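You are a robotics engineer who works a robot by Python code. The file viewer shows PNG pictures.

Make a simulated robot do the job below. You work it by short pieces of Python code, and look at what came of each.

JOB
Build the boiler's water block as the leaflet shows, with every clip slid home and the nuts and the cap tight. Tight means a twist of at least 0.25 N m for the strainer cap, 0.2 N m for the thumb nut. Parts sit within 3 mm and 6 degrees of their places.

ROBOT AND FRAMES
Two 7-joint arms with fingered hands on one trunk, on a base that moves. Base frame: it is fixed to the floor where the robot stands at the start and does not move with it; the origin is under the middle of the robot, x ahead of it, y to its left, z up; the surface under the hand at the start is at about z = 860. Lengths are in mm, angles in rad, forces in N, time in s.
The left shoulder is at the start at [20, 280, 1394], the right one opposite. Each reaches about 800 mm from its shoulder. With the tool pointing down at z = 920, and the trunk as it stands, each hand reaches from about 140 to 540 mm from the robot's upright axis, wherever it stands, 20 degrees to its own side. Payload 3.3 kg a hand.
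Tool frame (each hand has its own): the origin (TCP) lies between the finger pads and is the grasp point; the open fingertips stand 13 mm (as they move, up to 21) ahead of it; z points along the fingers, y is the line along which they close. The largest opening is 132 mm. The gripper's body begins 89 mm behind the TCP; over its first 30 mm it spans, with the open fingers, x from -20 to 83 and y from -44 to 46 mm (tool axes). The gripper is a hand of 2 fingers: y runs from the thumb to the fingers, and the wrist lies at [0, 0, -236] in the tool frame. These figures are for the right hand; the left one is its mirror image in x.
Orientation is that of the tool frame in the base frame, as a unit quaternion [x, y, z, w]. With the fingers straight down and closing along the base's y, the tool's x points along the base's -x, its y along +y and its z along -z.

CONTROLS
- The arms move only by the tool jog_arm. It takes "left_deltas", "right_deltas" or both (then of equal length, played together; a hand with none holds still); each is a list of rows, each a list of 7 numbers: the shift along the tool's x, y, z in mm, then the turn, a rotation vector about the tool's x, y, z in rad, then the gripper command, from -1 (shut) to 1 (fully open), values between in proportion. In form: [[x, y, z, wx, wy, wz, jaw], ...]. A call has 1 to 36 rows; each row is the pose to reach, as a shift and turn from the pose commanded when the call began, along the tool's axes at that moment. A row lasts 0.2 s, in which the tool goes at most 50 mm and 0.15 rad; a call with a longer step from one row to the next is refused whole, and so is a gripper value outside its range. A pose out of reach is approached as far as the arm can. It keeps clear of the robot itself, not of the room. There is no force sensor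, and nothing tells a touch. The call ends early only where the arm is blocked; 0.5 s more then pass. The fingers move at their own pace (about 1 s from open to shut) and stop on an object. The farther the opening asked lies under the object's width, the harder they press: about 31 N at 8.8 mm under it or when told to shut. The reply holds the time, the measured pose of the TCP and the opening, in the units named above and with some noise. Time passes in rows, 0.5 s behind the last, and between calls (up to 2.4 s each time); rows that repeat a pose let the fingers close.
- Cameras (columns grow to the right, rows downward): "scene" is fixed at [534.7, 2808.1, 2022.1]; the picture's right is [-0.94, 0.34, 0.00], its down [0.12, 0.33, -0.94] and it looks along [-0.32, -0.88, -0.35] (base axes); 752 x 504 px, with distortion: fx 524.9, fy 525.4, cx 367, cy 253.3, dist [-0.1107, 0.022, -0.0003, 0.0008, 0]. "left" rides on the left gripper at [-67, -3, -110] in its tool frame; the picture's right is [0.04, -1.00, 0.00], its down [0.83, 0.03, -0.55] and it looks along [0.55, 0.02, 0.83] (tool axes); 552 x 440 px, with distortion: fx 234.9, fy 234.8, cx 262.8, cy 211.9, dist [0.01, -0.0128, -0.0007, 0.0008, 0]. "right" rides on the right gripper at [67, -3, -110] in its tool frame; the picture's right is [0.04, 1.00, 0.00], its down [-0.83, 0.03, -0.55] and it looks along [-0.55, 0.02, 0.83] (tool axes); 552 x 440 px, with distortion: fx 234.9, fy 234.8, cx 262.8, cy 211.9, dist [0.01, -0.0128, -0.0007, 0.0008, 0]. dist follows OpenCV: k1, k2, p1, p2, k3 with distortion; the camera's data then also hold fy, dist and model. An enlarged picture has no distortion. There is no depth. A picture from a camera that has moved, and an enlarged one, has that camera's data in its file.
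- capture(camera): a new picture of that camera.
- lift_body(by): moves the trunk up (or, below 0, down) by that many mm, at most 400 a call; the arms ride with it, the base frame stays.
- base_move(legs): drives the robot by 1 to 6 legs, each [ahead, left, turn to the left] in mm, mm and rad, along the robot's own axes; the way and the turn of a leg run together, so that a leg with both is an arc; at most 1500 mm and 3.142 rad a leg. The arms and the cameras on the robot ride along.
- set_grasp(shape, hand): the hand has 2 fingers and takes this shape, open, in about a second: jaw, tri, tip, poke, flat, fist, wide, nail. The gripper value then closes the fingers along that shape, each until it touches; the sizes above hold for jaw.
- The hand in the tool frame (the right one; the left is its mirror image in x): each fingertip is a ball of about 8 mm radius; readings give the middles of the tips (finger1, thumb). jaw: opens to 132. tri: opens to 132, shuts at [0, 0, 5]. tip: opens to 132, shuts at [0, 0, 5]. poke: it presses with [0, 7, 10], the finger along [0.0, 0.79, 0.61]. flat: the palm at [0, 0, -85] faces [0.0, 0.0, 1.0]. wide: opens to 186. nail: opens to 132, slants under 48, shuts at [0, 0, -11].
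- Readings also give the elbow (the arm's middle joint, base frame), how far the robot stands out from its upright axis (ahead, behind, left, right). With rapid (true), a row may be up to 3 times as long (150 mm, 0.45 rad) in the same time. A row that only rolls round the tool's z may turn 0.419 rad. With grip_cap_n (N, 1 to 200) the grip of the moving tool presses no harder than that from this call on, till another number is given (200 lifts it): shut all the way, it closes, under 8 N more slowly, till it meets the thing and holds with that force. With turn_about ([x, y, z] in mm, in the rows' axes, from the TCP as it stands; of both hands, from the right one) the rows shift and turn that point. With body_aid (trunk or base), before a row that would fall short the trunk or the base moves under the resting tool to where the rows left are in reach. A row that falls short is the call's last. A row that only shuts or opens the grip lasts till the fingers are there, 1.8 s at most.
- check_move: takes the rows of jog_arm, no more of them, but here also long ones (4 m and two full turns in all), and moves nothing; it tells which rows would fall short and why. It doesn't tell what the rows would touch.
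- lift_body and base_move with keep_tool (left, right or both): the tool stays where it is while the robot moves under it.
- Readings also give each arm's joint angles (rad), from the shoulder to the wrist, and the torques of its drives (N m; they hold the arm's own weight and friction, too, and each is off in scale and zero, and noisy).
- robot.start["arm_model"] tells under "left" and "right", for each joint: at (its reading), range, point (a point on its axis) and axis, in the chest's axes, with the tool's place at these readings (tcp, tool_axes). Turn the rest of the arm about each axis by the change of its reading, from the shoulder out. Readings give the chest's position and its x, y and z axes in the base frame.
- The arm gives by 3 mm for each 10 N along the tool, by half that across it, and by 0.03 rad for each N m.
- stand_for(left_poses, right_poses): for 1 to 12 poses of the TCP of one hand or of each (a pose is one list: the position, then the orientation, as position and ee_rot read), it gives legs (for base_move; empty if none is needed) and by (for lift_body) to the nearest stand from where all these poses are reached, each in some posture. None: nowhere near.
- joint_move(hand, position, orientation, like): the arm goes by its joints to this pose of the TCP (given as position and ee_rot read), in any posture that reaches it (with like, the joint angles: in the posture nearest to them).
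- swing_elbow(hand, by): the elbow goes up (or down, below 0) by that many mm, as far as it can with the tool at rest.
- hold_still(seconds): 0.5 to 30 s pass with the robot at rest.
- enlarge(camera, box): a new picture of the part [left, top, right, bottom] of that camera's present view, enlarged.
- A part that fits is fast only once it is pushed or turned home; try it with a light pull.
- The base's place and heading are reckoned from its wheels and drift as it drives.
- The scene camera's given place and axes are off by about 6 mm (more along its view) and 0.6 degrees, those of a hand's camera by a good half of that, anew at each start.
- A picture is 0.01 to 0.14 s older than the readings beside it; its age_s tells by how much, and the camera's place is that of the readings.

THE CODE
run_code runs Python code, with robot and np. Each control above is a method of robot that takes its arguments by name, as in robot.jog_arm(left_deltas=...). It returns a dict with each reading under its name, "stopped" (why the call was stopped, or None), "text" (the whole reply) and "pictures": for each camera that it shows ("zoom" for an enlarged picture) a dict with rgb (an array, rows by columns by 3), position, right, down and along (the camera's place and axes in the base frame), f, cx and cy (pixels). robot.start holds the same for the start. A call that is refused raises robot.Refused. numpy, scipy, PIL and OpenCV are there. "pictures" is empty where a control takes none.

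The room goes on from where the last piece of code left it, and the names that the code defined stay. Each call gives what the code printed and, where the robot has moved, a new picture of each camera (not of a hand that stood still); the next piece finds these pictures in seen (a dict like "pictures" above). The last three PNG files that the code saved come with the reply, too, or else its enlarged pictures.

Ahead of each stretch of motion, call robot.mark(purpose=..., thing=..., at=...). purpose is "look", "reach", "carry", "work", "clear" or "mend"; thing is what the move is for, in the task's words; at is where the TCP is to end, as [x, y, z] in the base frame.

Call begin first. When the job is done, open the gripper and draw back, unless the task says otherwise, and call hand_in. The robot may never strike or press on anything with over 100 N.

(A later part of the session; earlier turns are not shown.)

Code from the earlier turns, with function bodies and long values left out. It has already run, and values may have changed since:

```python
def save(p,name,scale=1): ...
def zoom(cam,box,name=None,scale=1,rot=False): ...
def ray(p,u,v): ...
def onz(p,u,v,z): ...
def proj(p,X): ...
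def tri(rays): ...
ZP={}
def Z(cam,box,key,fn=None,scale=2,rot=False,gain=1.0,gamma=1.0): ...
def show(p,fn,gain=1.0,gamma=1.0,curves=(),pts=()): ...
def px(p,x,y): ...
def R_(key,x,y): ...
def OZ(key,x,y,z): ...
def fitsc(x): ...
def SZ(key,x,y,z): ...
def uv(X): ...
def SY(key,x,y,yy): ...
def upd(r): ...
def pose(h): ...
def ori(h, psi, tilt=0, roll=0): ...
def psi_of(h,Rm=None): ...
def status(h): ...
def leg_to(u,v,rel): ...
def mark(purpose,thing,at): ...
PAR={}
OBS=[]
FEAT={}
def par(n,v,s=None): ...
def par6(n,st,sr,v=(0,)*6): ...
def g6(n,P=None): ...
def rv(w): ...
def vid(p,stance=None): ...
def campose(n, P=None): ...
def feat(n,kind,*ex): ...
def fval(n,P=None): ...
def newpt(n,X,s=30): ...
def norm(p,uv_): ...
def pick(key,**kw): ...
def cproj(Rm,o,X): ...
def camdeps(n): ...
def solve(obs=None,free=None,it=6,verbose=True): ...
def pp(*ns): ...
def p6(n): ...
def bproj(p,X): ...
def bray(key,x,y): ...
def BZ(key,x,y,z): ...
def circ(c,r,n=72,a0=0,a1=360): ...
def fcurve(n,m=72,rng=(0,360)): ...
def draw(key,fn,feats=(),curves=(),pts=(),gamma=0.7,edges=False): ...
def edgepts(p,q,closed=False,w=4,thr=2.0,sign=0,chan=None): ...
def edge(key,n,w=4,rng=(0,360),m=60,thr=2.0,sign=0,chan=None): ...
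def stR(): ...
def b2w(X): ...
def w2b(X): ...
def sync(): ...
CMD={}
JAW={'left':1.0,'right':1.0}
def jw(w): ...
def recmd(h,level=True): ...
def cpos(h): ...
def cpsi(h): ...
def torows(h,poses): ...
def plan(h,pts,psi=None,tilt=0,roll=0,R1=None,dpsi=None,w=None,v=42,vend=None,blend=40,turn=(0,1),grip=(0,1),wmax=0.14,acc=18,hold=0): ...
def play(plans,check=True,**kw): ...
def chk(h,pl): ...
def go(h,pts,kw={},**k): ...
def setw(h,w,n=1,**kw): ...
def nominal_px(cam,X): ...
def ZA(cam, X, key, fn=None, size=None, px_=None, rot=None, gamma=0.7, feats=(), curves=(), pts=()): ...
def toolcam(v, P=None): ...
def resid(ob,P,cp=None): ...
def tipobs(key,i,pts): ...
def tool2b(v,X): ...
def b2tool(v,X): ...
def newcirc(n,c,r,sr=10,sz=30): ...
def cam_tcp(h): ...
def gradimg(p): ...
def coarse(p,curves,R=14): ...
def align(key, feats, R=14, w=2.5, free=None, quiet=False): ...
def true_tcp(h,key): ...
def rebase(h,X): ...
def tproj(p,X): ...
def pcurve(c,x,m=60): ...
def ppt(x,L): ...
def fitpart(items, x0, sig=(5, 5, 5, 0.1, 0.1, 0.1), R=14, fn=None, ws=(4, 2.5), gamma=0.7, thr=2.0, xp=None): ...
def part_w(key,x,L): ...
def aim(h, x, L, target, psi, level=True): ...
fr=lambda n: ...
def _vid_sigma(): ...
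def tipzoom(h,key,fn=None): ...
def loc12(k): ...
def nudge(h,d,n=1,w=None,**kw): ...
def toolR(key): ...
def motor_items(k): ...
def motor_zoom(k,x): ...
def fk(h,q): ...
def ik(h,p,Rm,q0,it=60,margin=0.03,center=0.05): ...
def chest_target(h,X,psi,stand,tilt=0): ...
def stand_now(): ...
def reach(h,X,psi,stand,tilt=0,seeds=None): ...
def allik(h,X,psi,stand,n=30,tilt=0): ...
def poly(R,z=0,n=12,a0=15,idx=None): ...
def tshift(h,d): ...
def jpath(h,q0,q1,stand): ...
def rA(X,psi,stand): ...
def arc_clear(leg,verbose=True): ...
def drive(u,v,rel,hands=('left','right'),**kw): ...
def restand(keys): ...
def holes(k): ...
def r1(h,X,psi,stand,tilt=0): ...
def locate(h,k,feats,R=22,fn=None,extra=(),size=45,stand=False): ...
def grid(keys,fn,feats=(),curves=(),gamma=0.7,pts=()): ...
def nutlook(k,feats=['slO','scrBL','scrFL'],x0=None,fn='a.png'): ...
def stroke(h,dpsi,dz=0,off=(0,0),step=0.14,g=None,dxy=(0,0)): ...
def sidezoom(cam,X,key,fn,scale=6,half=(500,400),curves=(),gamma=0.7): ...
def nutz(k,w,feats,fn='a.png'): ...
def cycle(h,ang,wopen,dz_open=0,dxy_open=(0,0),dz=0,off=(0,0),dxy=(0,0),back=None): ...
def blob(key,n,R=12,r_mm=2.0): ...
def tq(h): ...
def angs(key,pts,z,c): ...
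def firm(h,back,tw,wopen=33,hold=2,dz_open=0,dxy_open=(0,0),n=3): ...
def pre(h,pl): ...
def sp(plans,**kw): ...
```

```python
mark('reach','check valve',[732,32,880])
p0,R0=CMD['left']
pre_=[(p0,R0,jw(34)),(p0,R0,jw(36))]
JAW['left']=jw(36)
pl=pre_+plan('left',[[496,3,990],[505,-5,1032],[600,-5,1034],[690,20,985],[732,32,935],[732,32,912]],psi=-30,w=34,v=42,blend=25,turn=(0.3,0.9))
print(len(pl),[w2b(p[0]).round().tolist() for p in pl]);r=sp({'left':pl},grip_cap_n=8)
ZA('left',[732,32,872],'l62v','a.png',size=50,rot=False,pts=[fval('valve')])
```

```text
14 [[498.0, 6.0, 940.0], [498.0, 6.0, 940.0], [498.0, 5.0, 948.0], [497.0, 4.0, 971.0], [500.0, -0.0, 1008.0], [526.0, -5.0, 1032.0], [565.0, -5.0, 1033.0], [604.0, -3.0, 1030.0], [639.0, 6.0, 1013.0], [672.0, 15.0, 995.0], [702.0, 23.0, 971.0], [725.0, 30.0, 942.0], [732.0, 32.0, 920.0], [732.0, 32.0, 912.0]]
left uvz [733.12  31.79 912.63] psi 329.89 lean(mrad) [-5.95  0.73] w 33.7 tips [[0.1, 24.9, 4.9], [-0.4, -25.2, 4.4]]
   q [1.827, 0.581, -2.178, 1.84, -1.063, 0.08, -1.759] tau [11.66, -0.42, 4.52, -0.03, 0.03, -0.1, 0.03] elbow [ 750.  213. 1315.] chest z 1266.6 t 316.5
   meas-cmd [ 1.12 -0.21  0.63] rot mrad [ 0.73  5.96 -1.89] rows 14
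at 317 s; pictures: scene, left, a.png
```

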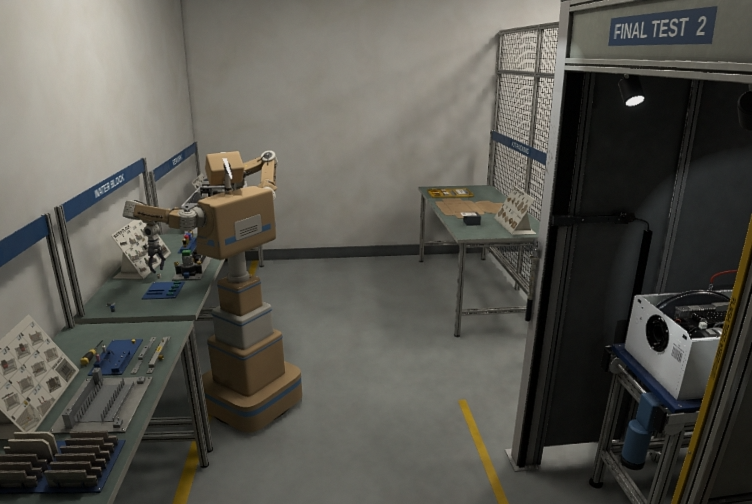

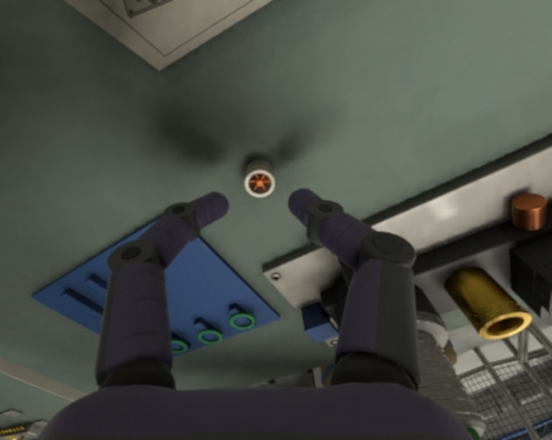

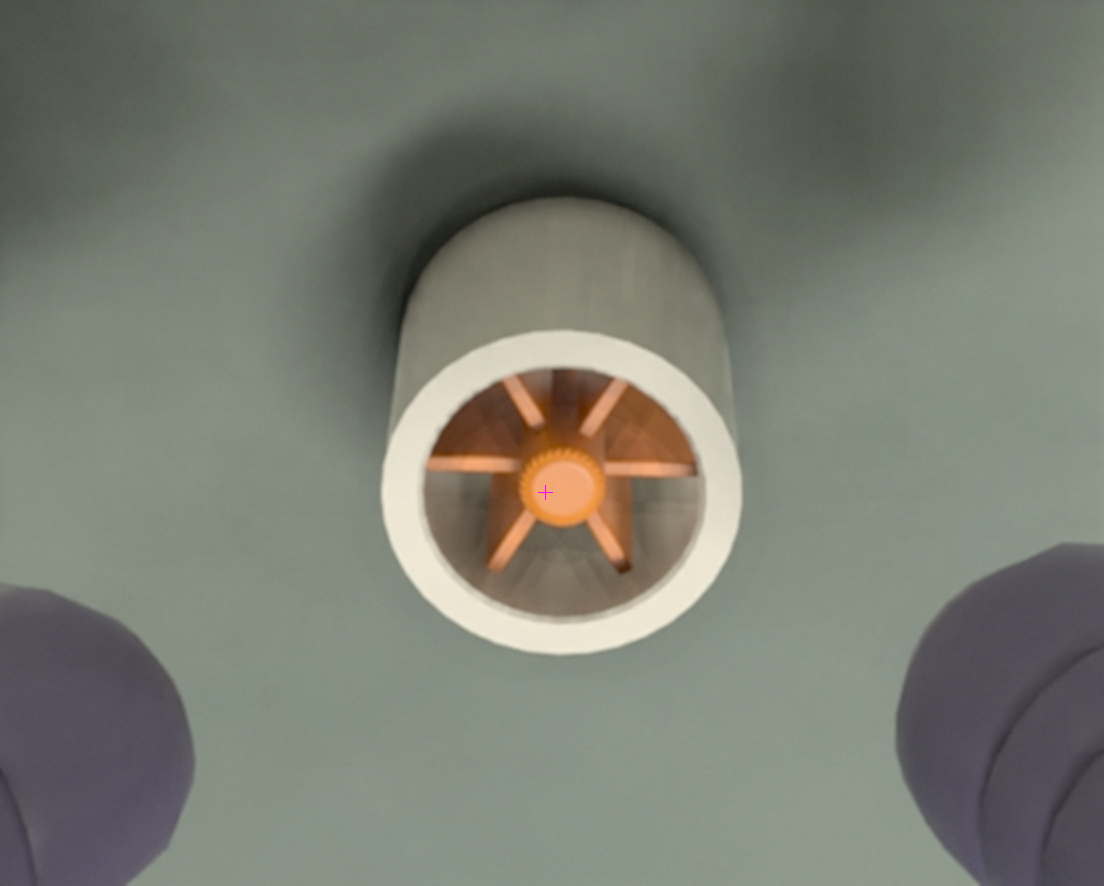

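```python
X=locate('left','l62',['scrBL','slO'],fn=None)
par('vU',732,3);par('vV',32,3);par('vZ',877,5);par('vR',10,2);par('vRi',8,2);par('vZ0',859.5,0.3)
feat('vTop','circ','vU','vV','vZ','vR');feat('vIn','circ','vU','vV','vZ','vRi');feat('vBot','circ','vU','vV','vZ0','vR')
k='l62v';p=ZP[k];v=vid(p)
def addpts(k,f,P,s=0.6):
    p=ZP[k];OBS.append(dict(key=k,v=vid(p),f=f,xy=norm(p,(np.array(P,float)+0.5)/2-0.5),s=s/p['f'],k=1))
addpts(k,'vTop',[(563,331),(742,490),(562,655),(382,490)]);addpts(k,'vBot',[(563,197),(470,222),(655,222)]);addpts(k,'vIn',[(563,366),(705,490),(562,620),(422,490)])
fr=lambda n:n in('vU','vV','vZ','vR','vRi')
solve([o for o in OBS if o['v']==v],fr,verbose=False)
for f,rg in(('vTop',(0,360)),('vIn',(0,360)),('vBot',(270,390))): edge(k,f,w=2.5,rng=rg)
solve([o for o in OBS if o['v']==v],fr);print([(n,round(PAR[n],2)) for n in('vU','vV','vZ','vR','vRi')],b2tool(v,fval('vTop')[:3]))
draw(k,'a.png',feats=['vTop','vIn','vBot'])
for kk in ('r1l','r1m','r1f','r1a','r1b','r1c','r1d'): print(kk,ZP[kk]['f'])
ZA('scene',[840,-60,950],'s62','b.png',size=200)
```

```text
obs 2 median rms 0.49 worst [('l62_slO', 'slO', 0.5), ('l62_scrBL', 'scrBL', 0.2)]
v85 [ 1.43 -0.43  0.25] mrad [-0.79 -1.21  0.45] +- [0.17 0.25 0.21 1.18 1.14 1.39]
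left true tcp [734.2   31.94 911.79]  -cmd [ 2.2  -0.06 -0.21]  reading-true [-1.08 -0.14  0.84] rot-cmd mrad [ 0.15  7.04 -0.26]
obs 5 median rms 0.79 worst [('l62v', 'vIn', 1.4), ('l62v', 'vTop', 0.6), ('l62_slO', 'slO', 0.5), ('l62v', 'vBot', 0.4), ('l62_scrBL', 'scrBL', 0.2)]
[('vU', np.float64(732.94)), ('vV', np.float64(31.31)), ('vZ', np.float64(879.1)), ('vR', np.float64(10.2)), ('vRi', np.float64(7.95))] [[ 0.55 -1.08 32.7 ]]
r1l 792.3
r1m 1407.6
r1f 717.5
r1a 901.2
r1b 712.5
r1c 946.1
r1d 868.8
at 317 s; pictures: a.png, b.png
```

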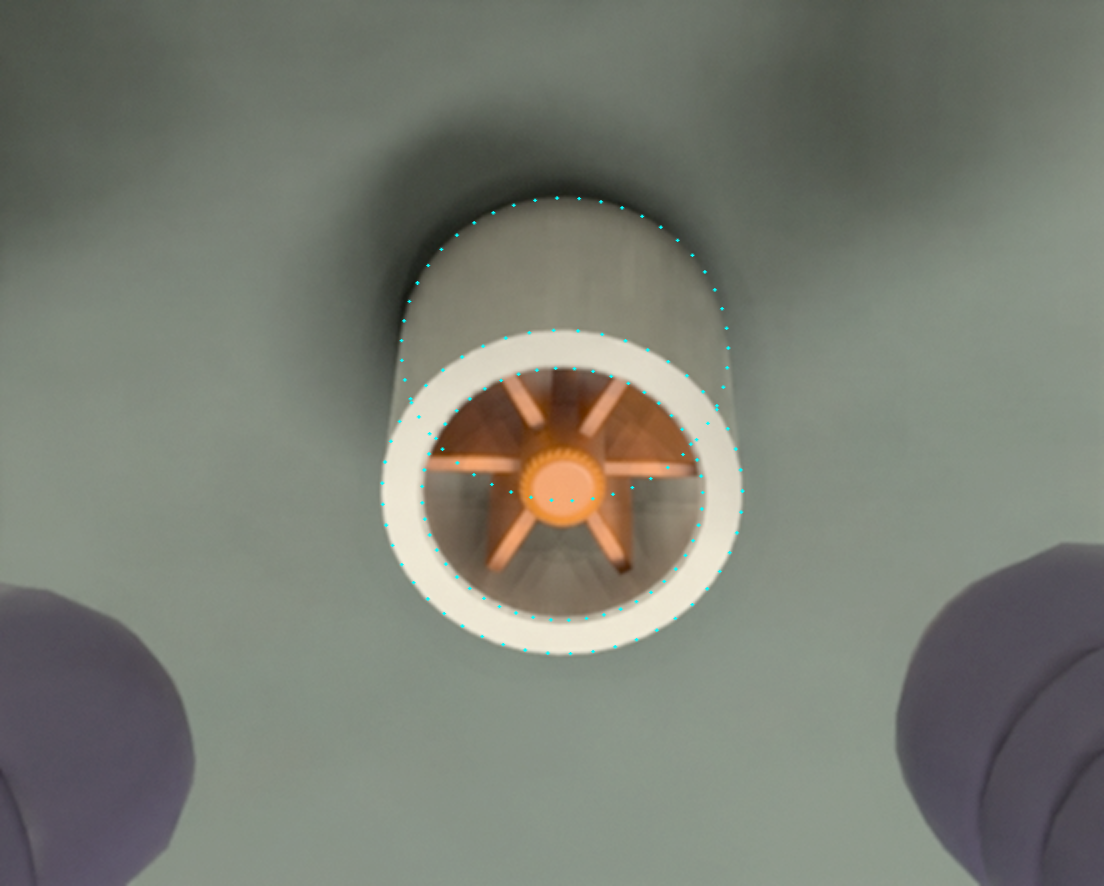

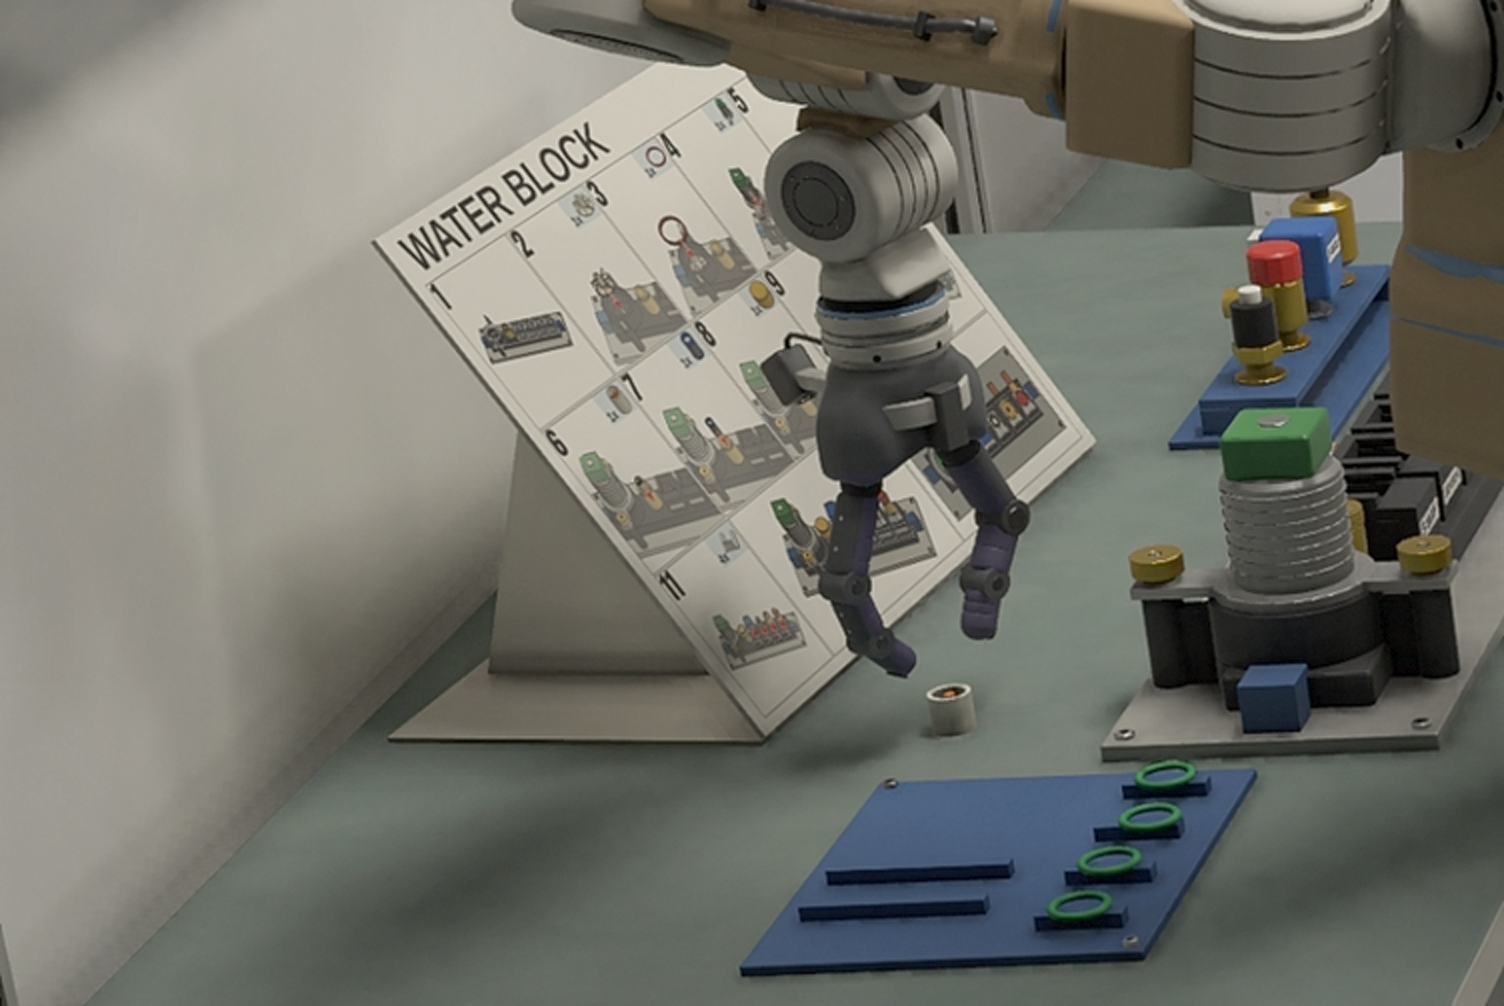

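```python
rebase('left',X)
VC=[('c',0,10.2,(0,360))]
T=np.array([PAR['vU'],PAR['vV'],PAR['vZ']+2.2])+stR()[0]@CMD['left'][1].apply([0,0.3,0]);print(T)
r=sp({'left':plan('left',[T+[0,0,12],T],psi=-30,w=30,v=14)},grip_cap_n=8)
def partlook(h,k,C,x0,sig,size=50,R=25,ws=(6,3,2),fn='a.png',L=(0,0,0)):
    ZA(h,[0,0,0] if False else w2b(pose(h)[0]+pose(h)[1].apply(np.array(x0[:3])+[0,0,4])),k,size=size,rot=False)
    x=fitpart([(k,c_) for c_ in C],np.array(x0,float),sig=sig,R=R,ws=ws,fn=fn);return x
xv=partlook('left','l63v',VC,[0,-0.3,2.2,0,0,0],(5,5,5,0.005,0.005,0.001))
```

```text
[733.09  31.57 881.3 ]
left uvz [731.46  31.03 881.53] psi 329.89 lean(mrad) [-5.95  0.73] w 30.3 tips [[0.6, 23.1, 4.9], [1.1, -23.5, 5.2]]
   q [1.744, 0.557, -2.196, 1.789, -1.016, 0.026, -1.78] tau [12.42, -0.68, 4.51, 0.54, 0.0, -0.12, 0.02] elbow [ 752.  203. 1295.] chest z 1266.6 t 317.7
   meas-cmd [-1.63 -0.53  0.23] rot mrad [ 0.73  5.96 -1.89] rows 4
part in tool [-0.11  0.87  1.91] deg [-0.07 -0.07  0.  ] med res 0.13 [60]
at 318 s; pictures: scene, left, a.png
```

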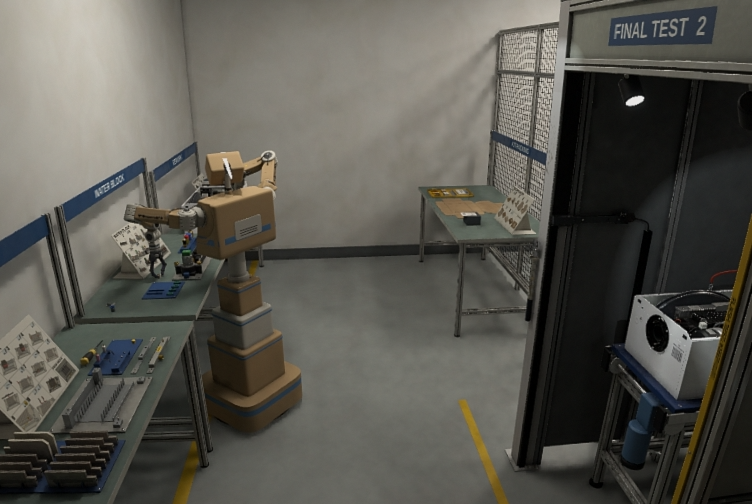

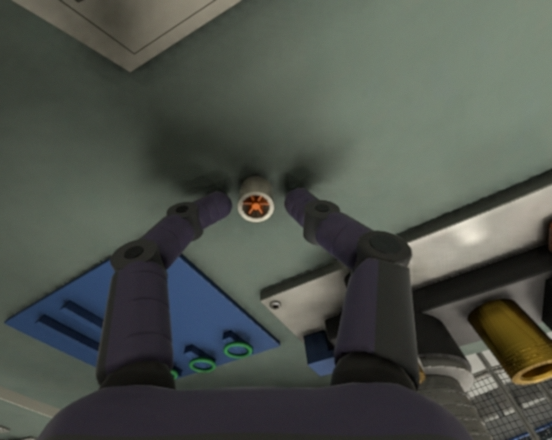

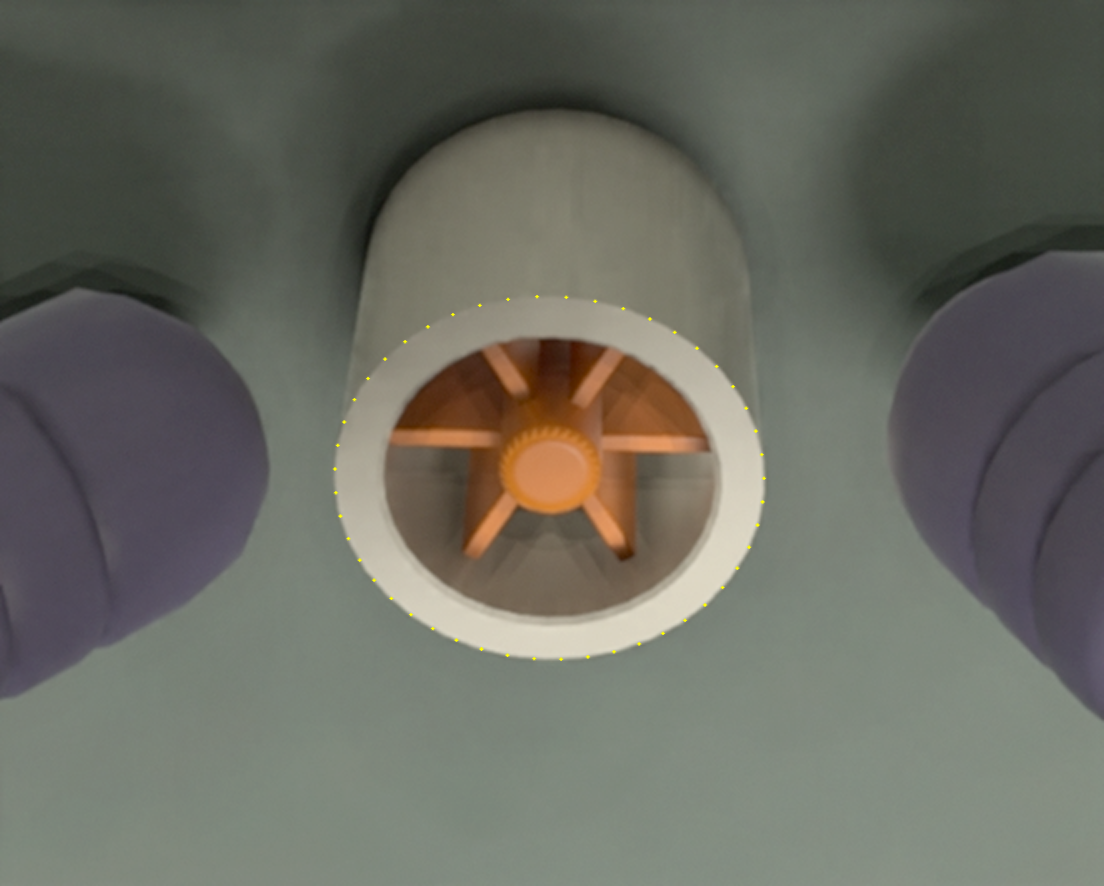

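```python
p0,R0=CMD['left']
r=sp({'left':[(p0,R0,-1)]},grip_cap_n=8)
mark('carry','check valve into the sleeve',[564,-70,944])
c0=cpos('left')
pl=plan('left',[c0+[0,0,30],[700,-5,968],[640,-66,976],[564,-70,974],[564,-70,966]],psi=-60,v=38,blend=30,turn=(0.1,0.8))
r=sp({'left':pl},grip_cap_n=8)
xv=partlook('left','l64v',VC,xv,(3,3,3,0.1,0.1,0.001),size=60)
```

```text
left uvz [731.43  31.13 881.63] psi 329.89 lean(mrad) [-5.95  0.73] w 16.2 tips [[-0.2, 15.9, 5.2], [0.1, -15.3, 4.3]]
   q [1.744, 0.559, -2.196, 1.789, -1.016, 0.026, -1.78] tau [12.23, -0.82, 4.49, 0.21, -0.02, 0.0, 0.02] elbow [ 752.  203. 1295.] chest z 1266.6 t 319.0
   meas-cmd [-1.66 -0.44  0.33] rot mrad [ 0.73  5.96 -1.89] rows 1
left uvz [561.39 -71.87 967.11] psi 300.18 lean(mrad) [-7.78  7.44] w 16.4 tips [[-0.2, 15.9, 5.2], [0.1, -15.3, 4.3]]
   q [1.915, 0.063, -1.939, 1.93, -1.131, 0.202, -1.644] tau [11.98, 1.72, 4.82, -0.59, 0.05, 0.0, -0.04] elbow [ 677.   78. 1352.] chest z 1265.9 t 321.4
   meas-cmd [-2.61 -1.87  1.11] rot mrad [7.45 7.77 3.1 ] rows 10
part in tool [-0.75  0.17  0.68] deg [ 0.29 -0.26  0.  ] med res 0.12 [42]
at 321 s; pictures: scene, left, a.png
```

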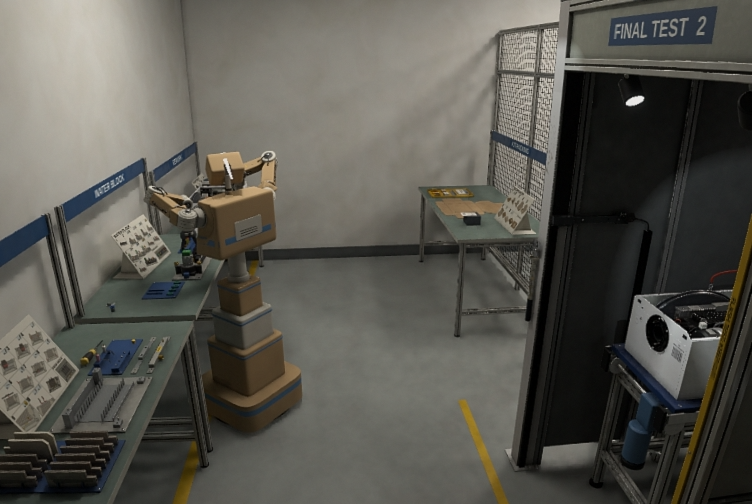

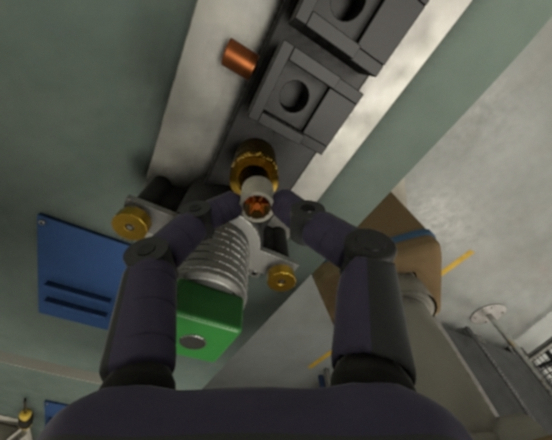

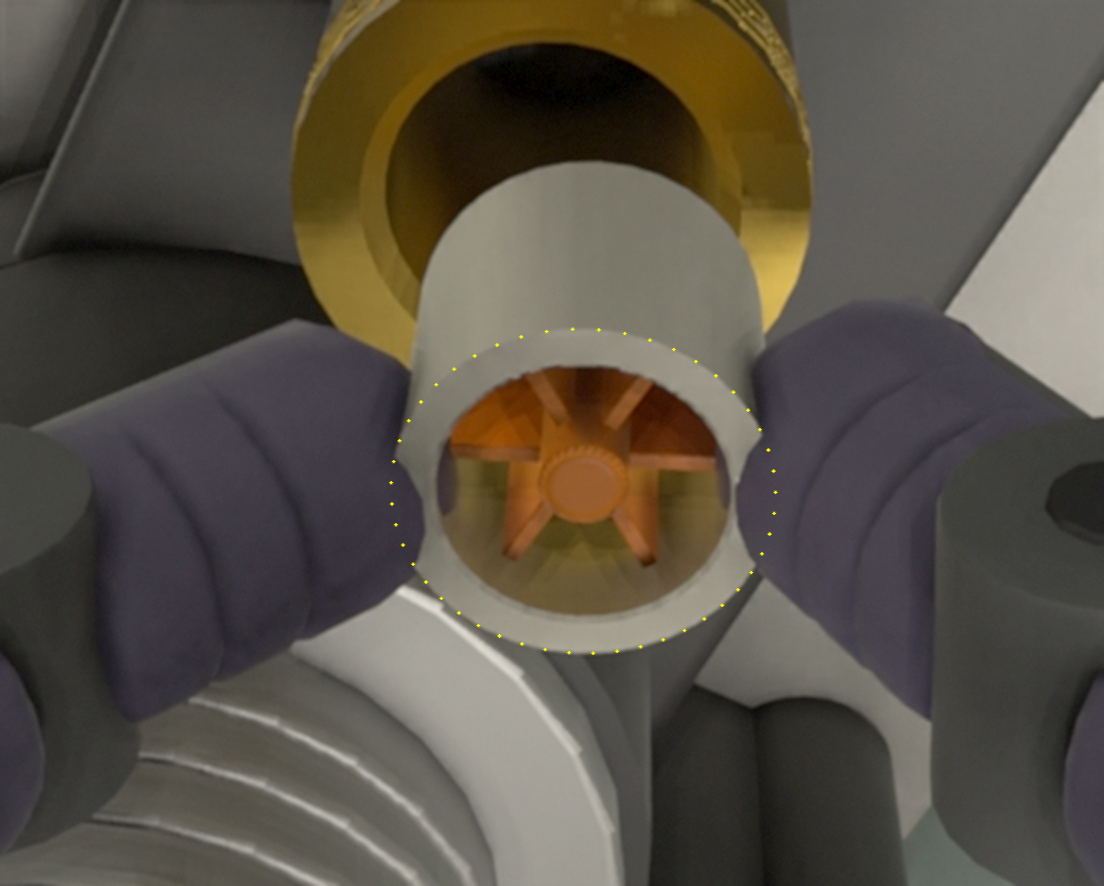

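```python
print([n for n in FEAT if n.startswith('sl') or n.startswith('hc')], fval('slO'),fval('slI') if 'slI' in FEAT else None)
print(ppt(np.zeros(6),[10,0,0]),ppt(np.zeros(6),[0,10,0]),ppt(np.zeros(6),[0,0,10]))
X=locate('left','l64',['trayscr','hc1',('slO',(190,400))],fn='b.png',extra=['l64v'])
xv=fitpart([('l64v',('c',0,10.2,(-70,70))),('l64v',('c',0,10.2,(115,245))),('l64v',('c',-19.7,10.2,(-70,70)))],xv,sig=(3,3,3,0.1,0.1,0.001),R=0,ws=(5,3,2),fn='a.png');part_w('l64v',xv,[0,0,-19.7]);part_w('l64v',xv,[0,0,0])
```

```text
['sleeve', 'slO', 'slIn', 'hc1', 'hc2', 'hc3', 'hc4'] [564.   -70.02 929.58  17.04] None
[-10.   0.   0.] [ 0. 10.  0.] [  0.   0. -10.]
obs 3 median rms 1.96 worst [('l64_hc1', 'hc1', 2.0), ('l64_slO', 'slO', 1.0), ('l64_trayscr', 'trayscr', 0.2)]
v87 [ 1.65 -0.88 -0.63] mrad [-0.73 -0.37 -1.34] +- [0.05 0.07 0.12 1.19 0.87 0.42]
left true tcp [561.55 -71.41 965.81]  -cmd [-2.45 -1.41 -0.19]  reading-true [-0.16 -0.46  1.3 ] rot-cmd mrad [8.32 8.88 5.91]
part in tool [-0.9   0.16  0.44] deg [ 0.17 -0.54 -0.  ] med res 0.13 [53, 57, 60]
point [562.   -72.11 945.66] axis lean deg (u,v) [0.4  0.03] x-dir -59.66
point [562.14 -72.1  965.36] axis lean deg (u,v) [0.4  0.03] x-dir -59.66
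at 321 s; pictures: b.png, a.png
```

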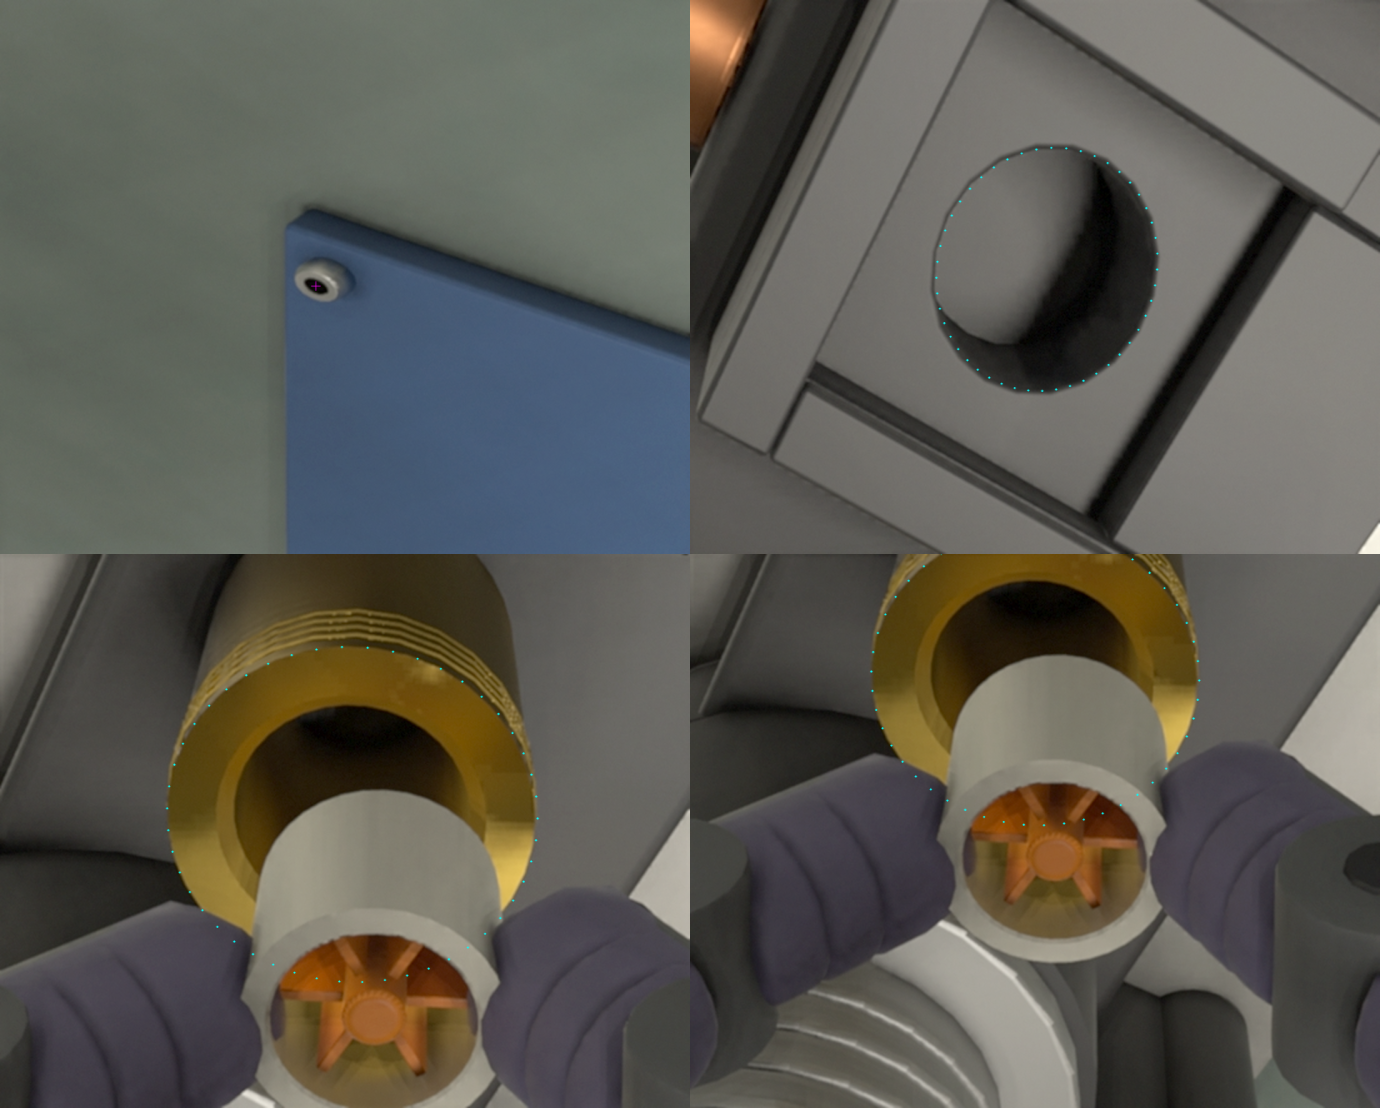

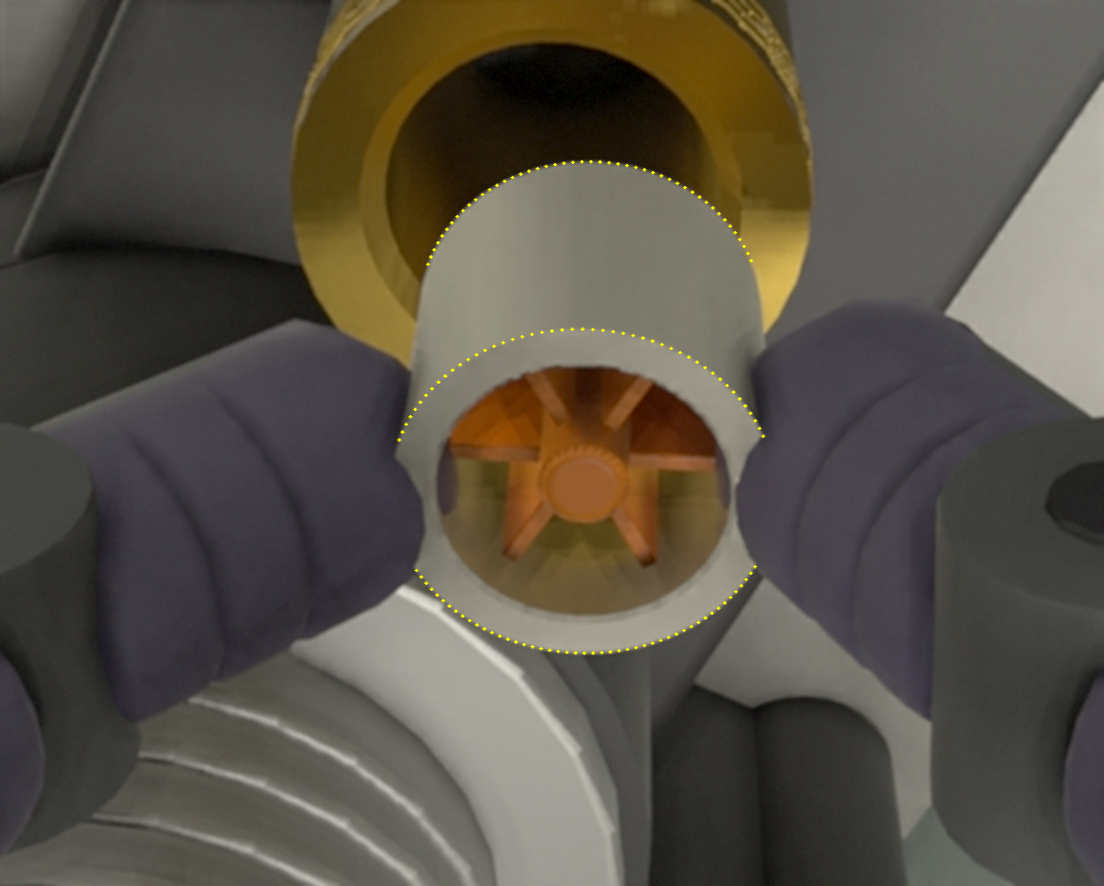

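```python
rebase('left',X)
T=X+np.array([2.0,2.1,-14.4])
r=sp({'left':plan('left',[T+[0,0,6],T],psi=-60,v=8)},grip_cap_n=8)
X=locate('left','l65',['trayscr','hc1',('slO',(200,390))])
ZA('left',[564,-70,942],'l65v',size=60,rot=False)
VC2=[('c',0,10.2,(-70,70)),('c',0,10.2,(115,245)),('c',-19.7,10.2,(-70,70))]
xv=fitpart([('l65v',c_) for c_ in VC2],xv,sig=(3,3,3,0.1,0.1,0.001),R=0,ws=(5,3,2),fn='a.png');part_w('l65v',xv,[0,0,-19.7])
```

```text
left uvz [563.54 -68.84 952.01] psi 300.18 lean(mrad) [-7.78  7.44] w 16.4 tips [[-0.2, 15.9, 5.2], [0.1, -15.3, 4.3]]
   q [1.881, 0.066, -1.965, 1.925, -1.117, 0.162, -1.658] tau [11.33, 1.36, 4.81, -0.22, 0.01, -0.08, 0.01] elbow [ 681.   80. 1343.] chest z 1265.9 t 322.8
   meas-cmd [-0.01  0.47  0.6 ] rot mrad [7.45 7.77 3.1 ] rows 3
obs 3 median rms 1.83 worst [('l65_hc1', 'hc1', 2.0), ('l65_slO', 'slO', 1.0), ('l65_trayscr', 'trayscr', 0.2)]
v88 [ 0.12 -1.17 -0.76] mrad [ 0.65 -0.06  1.4 ] +- [0.04 0.05 0.11 1.18 0.87 0.4 ]
left true tcp [564.46 -69.28 951.24]  -cmd [ 0.91  0.03 -0.17]  reading-true [-0.93  0.43  0.77] rot-cmd mrad [7.32 9.66 5.82]
part in tool [-0.93  0.15  0.35] deg [ 0.3  -0.46 -0.  ] med res 0.15 [53, 60, 60]
point [564.85 -70.03 931.18] axis lean deg (u,v) [0.6  0.09] x-dir -59.67
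at 323 s; pictures: scene, left, a.png
```

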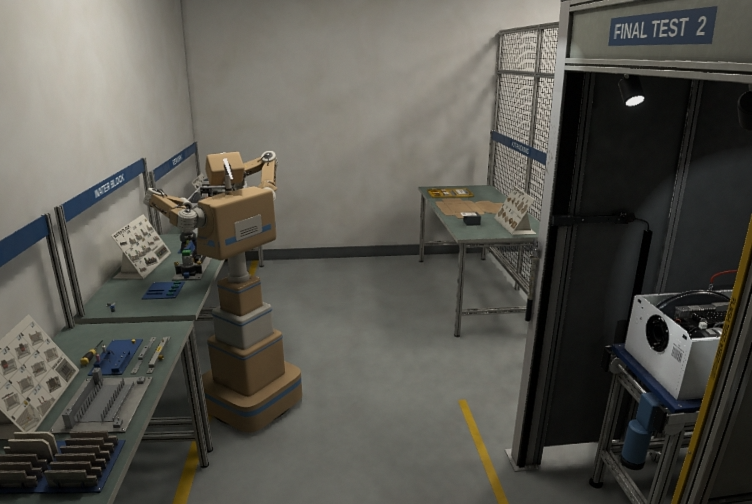

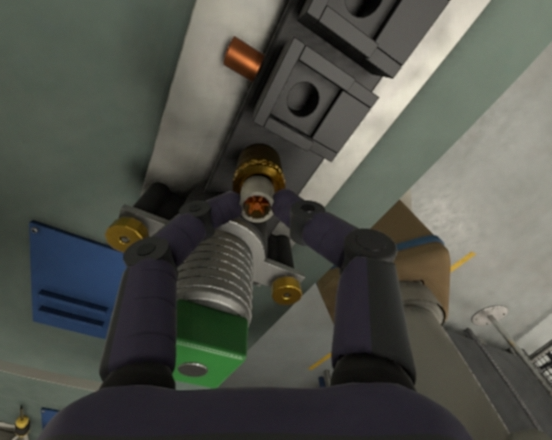

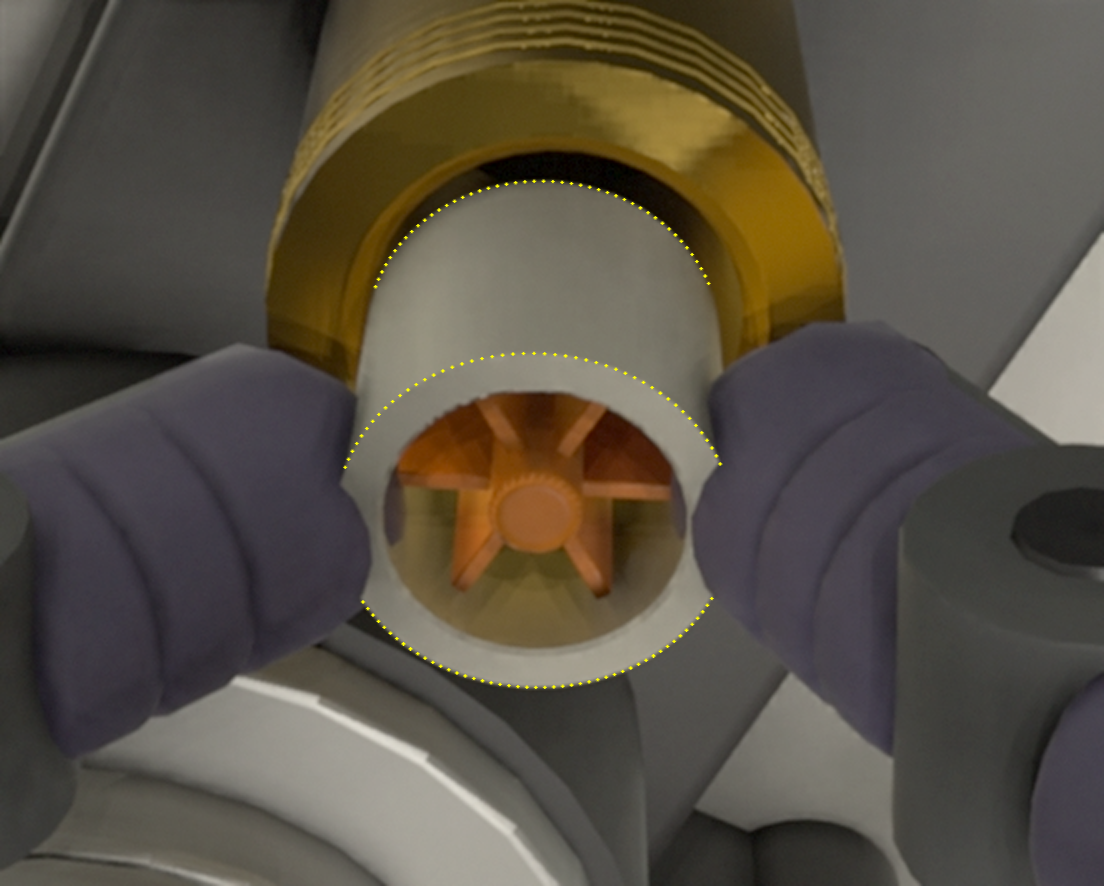

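```python
rebase('left',X);R0=CMD['left'][1];b=X+np.array([-0.7,0,0])
r=sp({'left':[(b2w(b+[0,0,dz]),R0,-1) for dz in(-1.5,-4.5,-7.6)]},grip_cap_n=8)
X=locate('left','l66',['trayscr','hc1',('slO',(210,390))])
ZA('left',[564,-70,938],'l66v',size=60,rot=False)
xv=fitpart([('l66v',c_) for c_ in VC2[:2]],xv,sig=(3,3,3,0.1,0.1,0.001),R=0,ws=(5,3,2),fn='a.png');part_w('l66v',xv,[0,0,-19.7])
```

```text
left uvz [563.44 -67.41 945.31] psi 300.18 lean(mrad) [-7.78  7.44] w 17.0 tips [[0.4, 14.9, 3.5], [0.1, -15.3, 4.3]]
   q [1.864, 0.063, -1.976, 1.923, -1.112, 0.143, -1.66] tau [10.99, 0.89, 4.07, 0.32, -0.17, 0.38, 0.05] elbow [ 679.   76. 1337.] chest z 1265.9 t 323.9
   meas-cmd [-0.33  1.87  1.67] rot mrad [7.45 7.77 3.1 ] rows 3
obs 3 median rms 1.4 worst [('l66_hc1', 'hc1', 1.8), ('l66_slO', 'slO', 0.9), ('l66_trayscr', 'trayscr', 0.2)]
v89 [-0.61 -1.02 -0.02] mrad [-0.1   0.64  0.77] +- [0.04 0.05 0.1  1.15 0.83 0.39]
left true tcp [564.15 -68.94 944.85]  -cmd [0.38 0.34 1.21]  reading-true [-0.71  1.53  0.46] rot-cmd mrad [6.58 8.61 5.83]
part in tool [-1.45 -0.32 -0.24] deg [-1.48  1.61 -0.  ] med res 0.11 [52, 59]
point [564.59 -69.48 925.39] axis lean deg (u,v) [ 0.05 -2.55] x-dir -59.65
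at 324 s; pictures: scene, left, a.png
```

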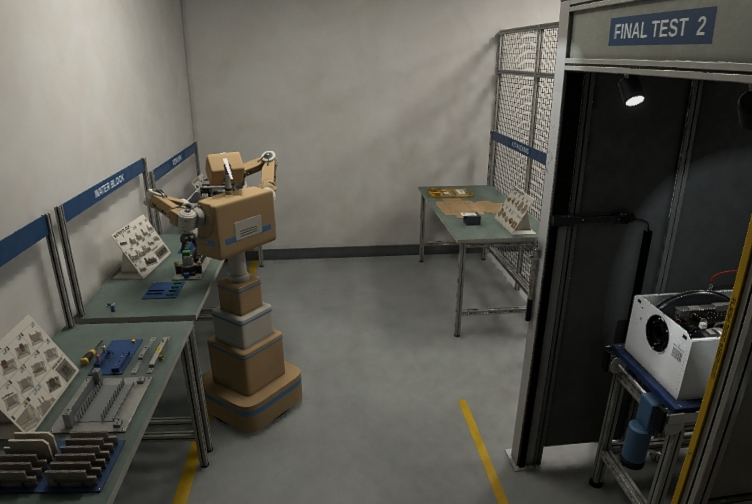

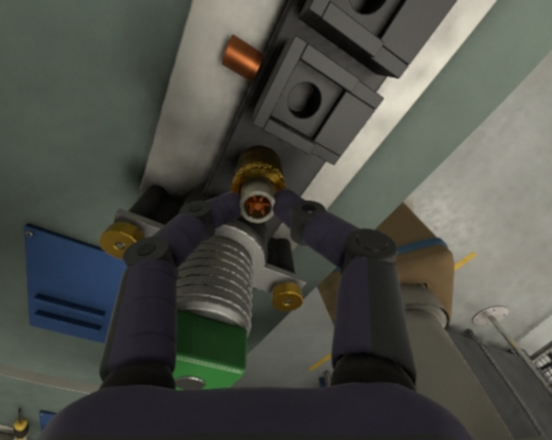

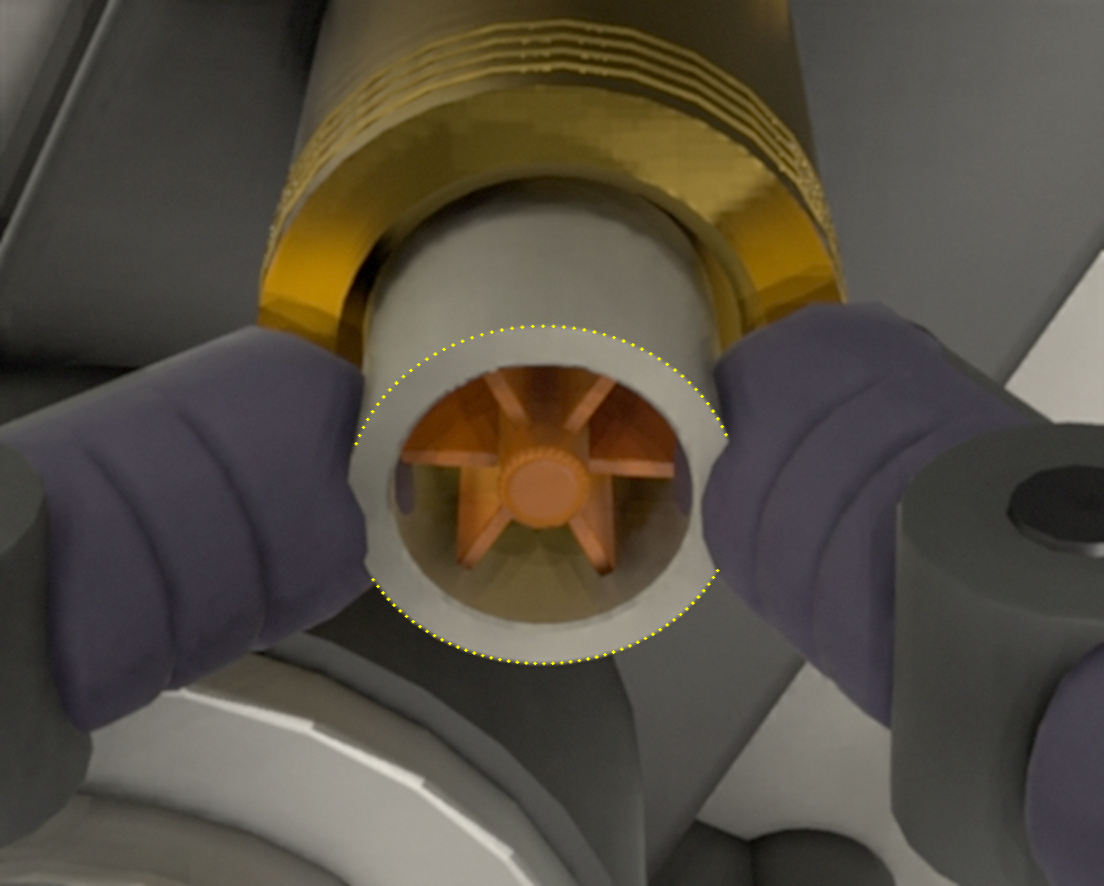

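```python
mark('clear','check valve',[564,-70,960])
p0,R0=CMD['left']
r=sp({'left':[(b2w(cpos('left')+[-0.3,-0.4,0.8]),R0,jw(26)),(b2w(cpos('left')+[-0.3,-0.4,0.8]),R0,jw(30))]},grip_cap_n=8)
ZA('left',[564,-70,930],'l67v','a.png',size=60,rot=False,gamma=0.5)
```

```text
left uvz [563.12 -67.4  945.01] psi 300.18 lean(mrad) [-7.78  7.44] w 29.8 tips [[0.7, 23.7, 5.5], [0.1, -22.7, 4.6]]
   q [1.864, 0.061, -1.976, 1.92, -1.112, 0.145, -1.66] tau [11.42, 1.14, 4.68, -0.11, -0.05, -0.04, 0.01] elbow [ 678.   75. 1338.] chest z 1265.9 t 325.5
   meas-cmd [-0.35  2.28  0.57] rot mrad [7.45 7.77 3.1 ] rows 2
at 326 s; pictures: scene, left, a.png
```

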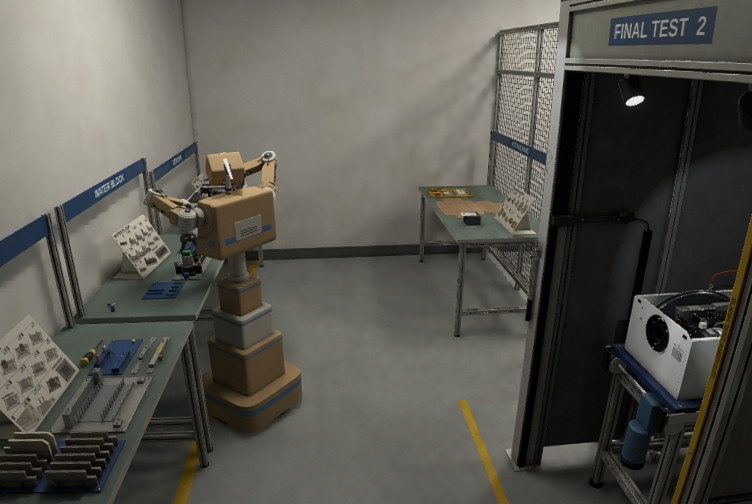

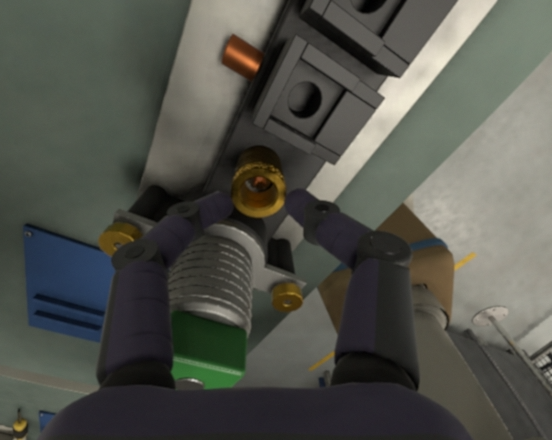

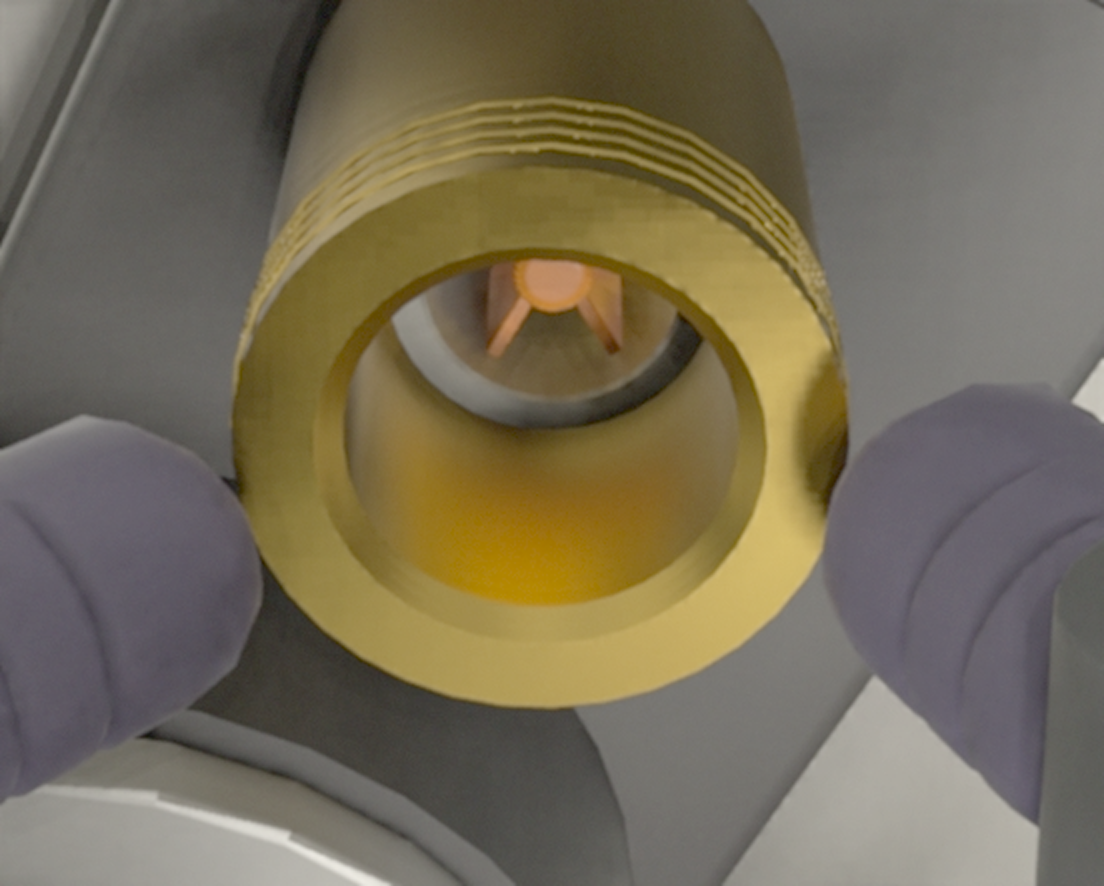

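```python
X=locate('left','l67',['trayscr','hc1','slO'])
o,d=bray('l67v',553,278);A=np.array([564,-70.02]);t=np.dot(A-o[:2],d[:2])/np.dot(d[:2],d[:2]);print('hub',o+t*d)
o,d=bray('l67v',548,429)
for z in (900,902,904,906,908,910): P=BZ('l67v',548,429,z);print(z,np.hypot(*(P[:2]-A)).round(2))
ZA('scene',[846,452,872],'s67','a.png',size=130)
print([n for n in FEAT if 'str' in n or 'clip' in n or 'cap' in n])
```

```text
obs 3 median rms 1.08 worst [('l67_hc1', 'hc1', 1.6), ('l67_slO', 'slO', 0.5), ('l67_trayscr', 'trayscr', 0.3)]
v90 [-0.32 -1.2   0.34] mrad [-2.29  3.09  2.09] +- [0.04 0.05 0.08 1.19 0.81 0.4 ]
left true tcp [564.13 -69.05 944.98]  -cmd [0.66 0.63 0.54]  reading-true [-1.01  1.65  0.03] rot-cmd mrad [ 4.66 10.63  7.7 ]
hub [563.47 -70.29 907.43]
900 14.87
902 13.76
904 12.64
906 11.52
908 10.41
910 9.29
[]
at 326 s; pictures: a.png
```

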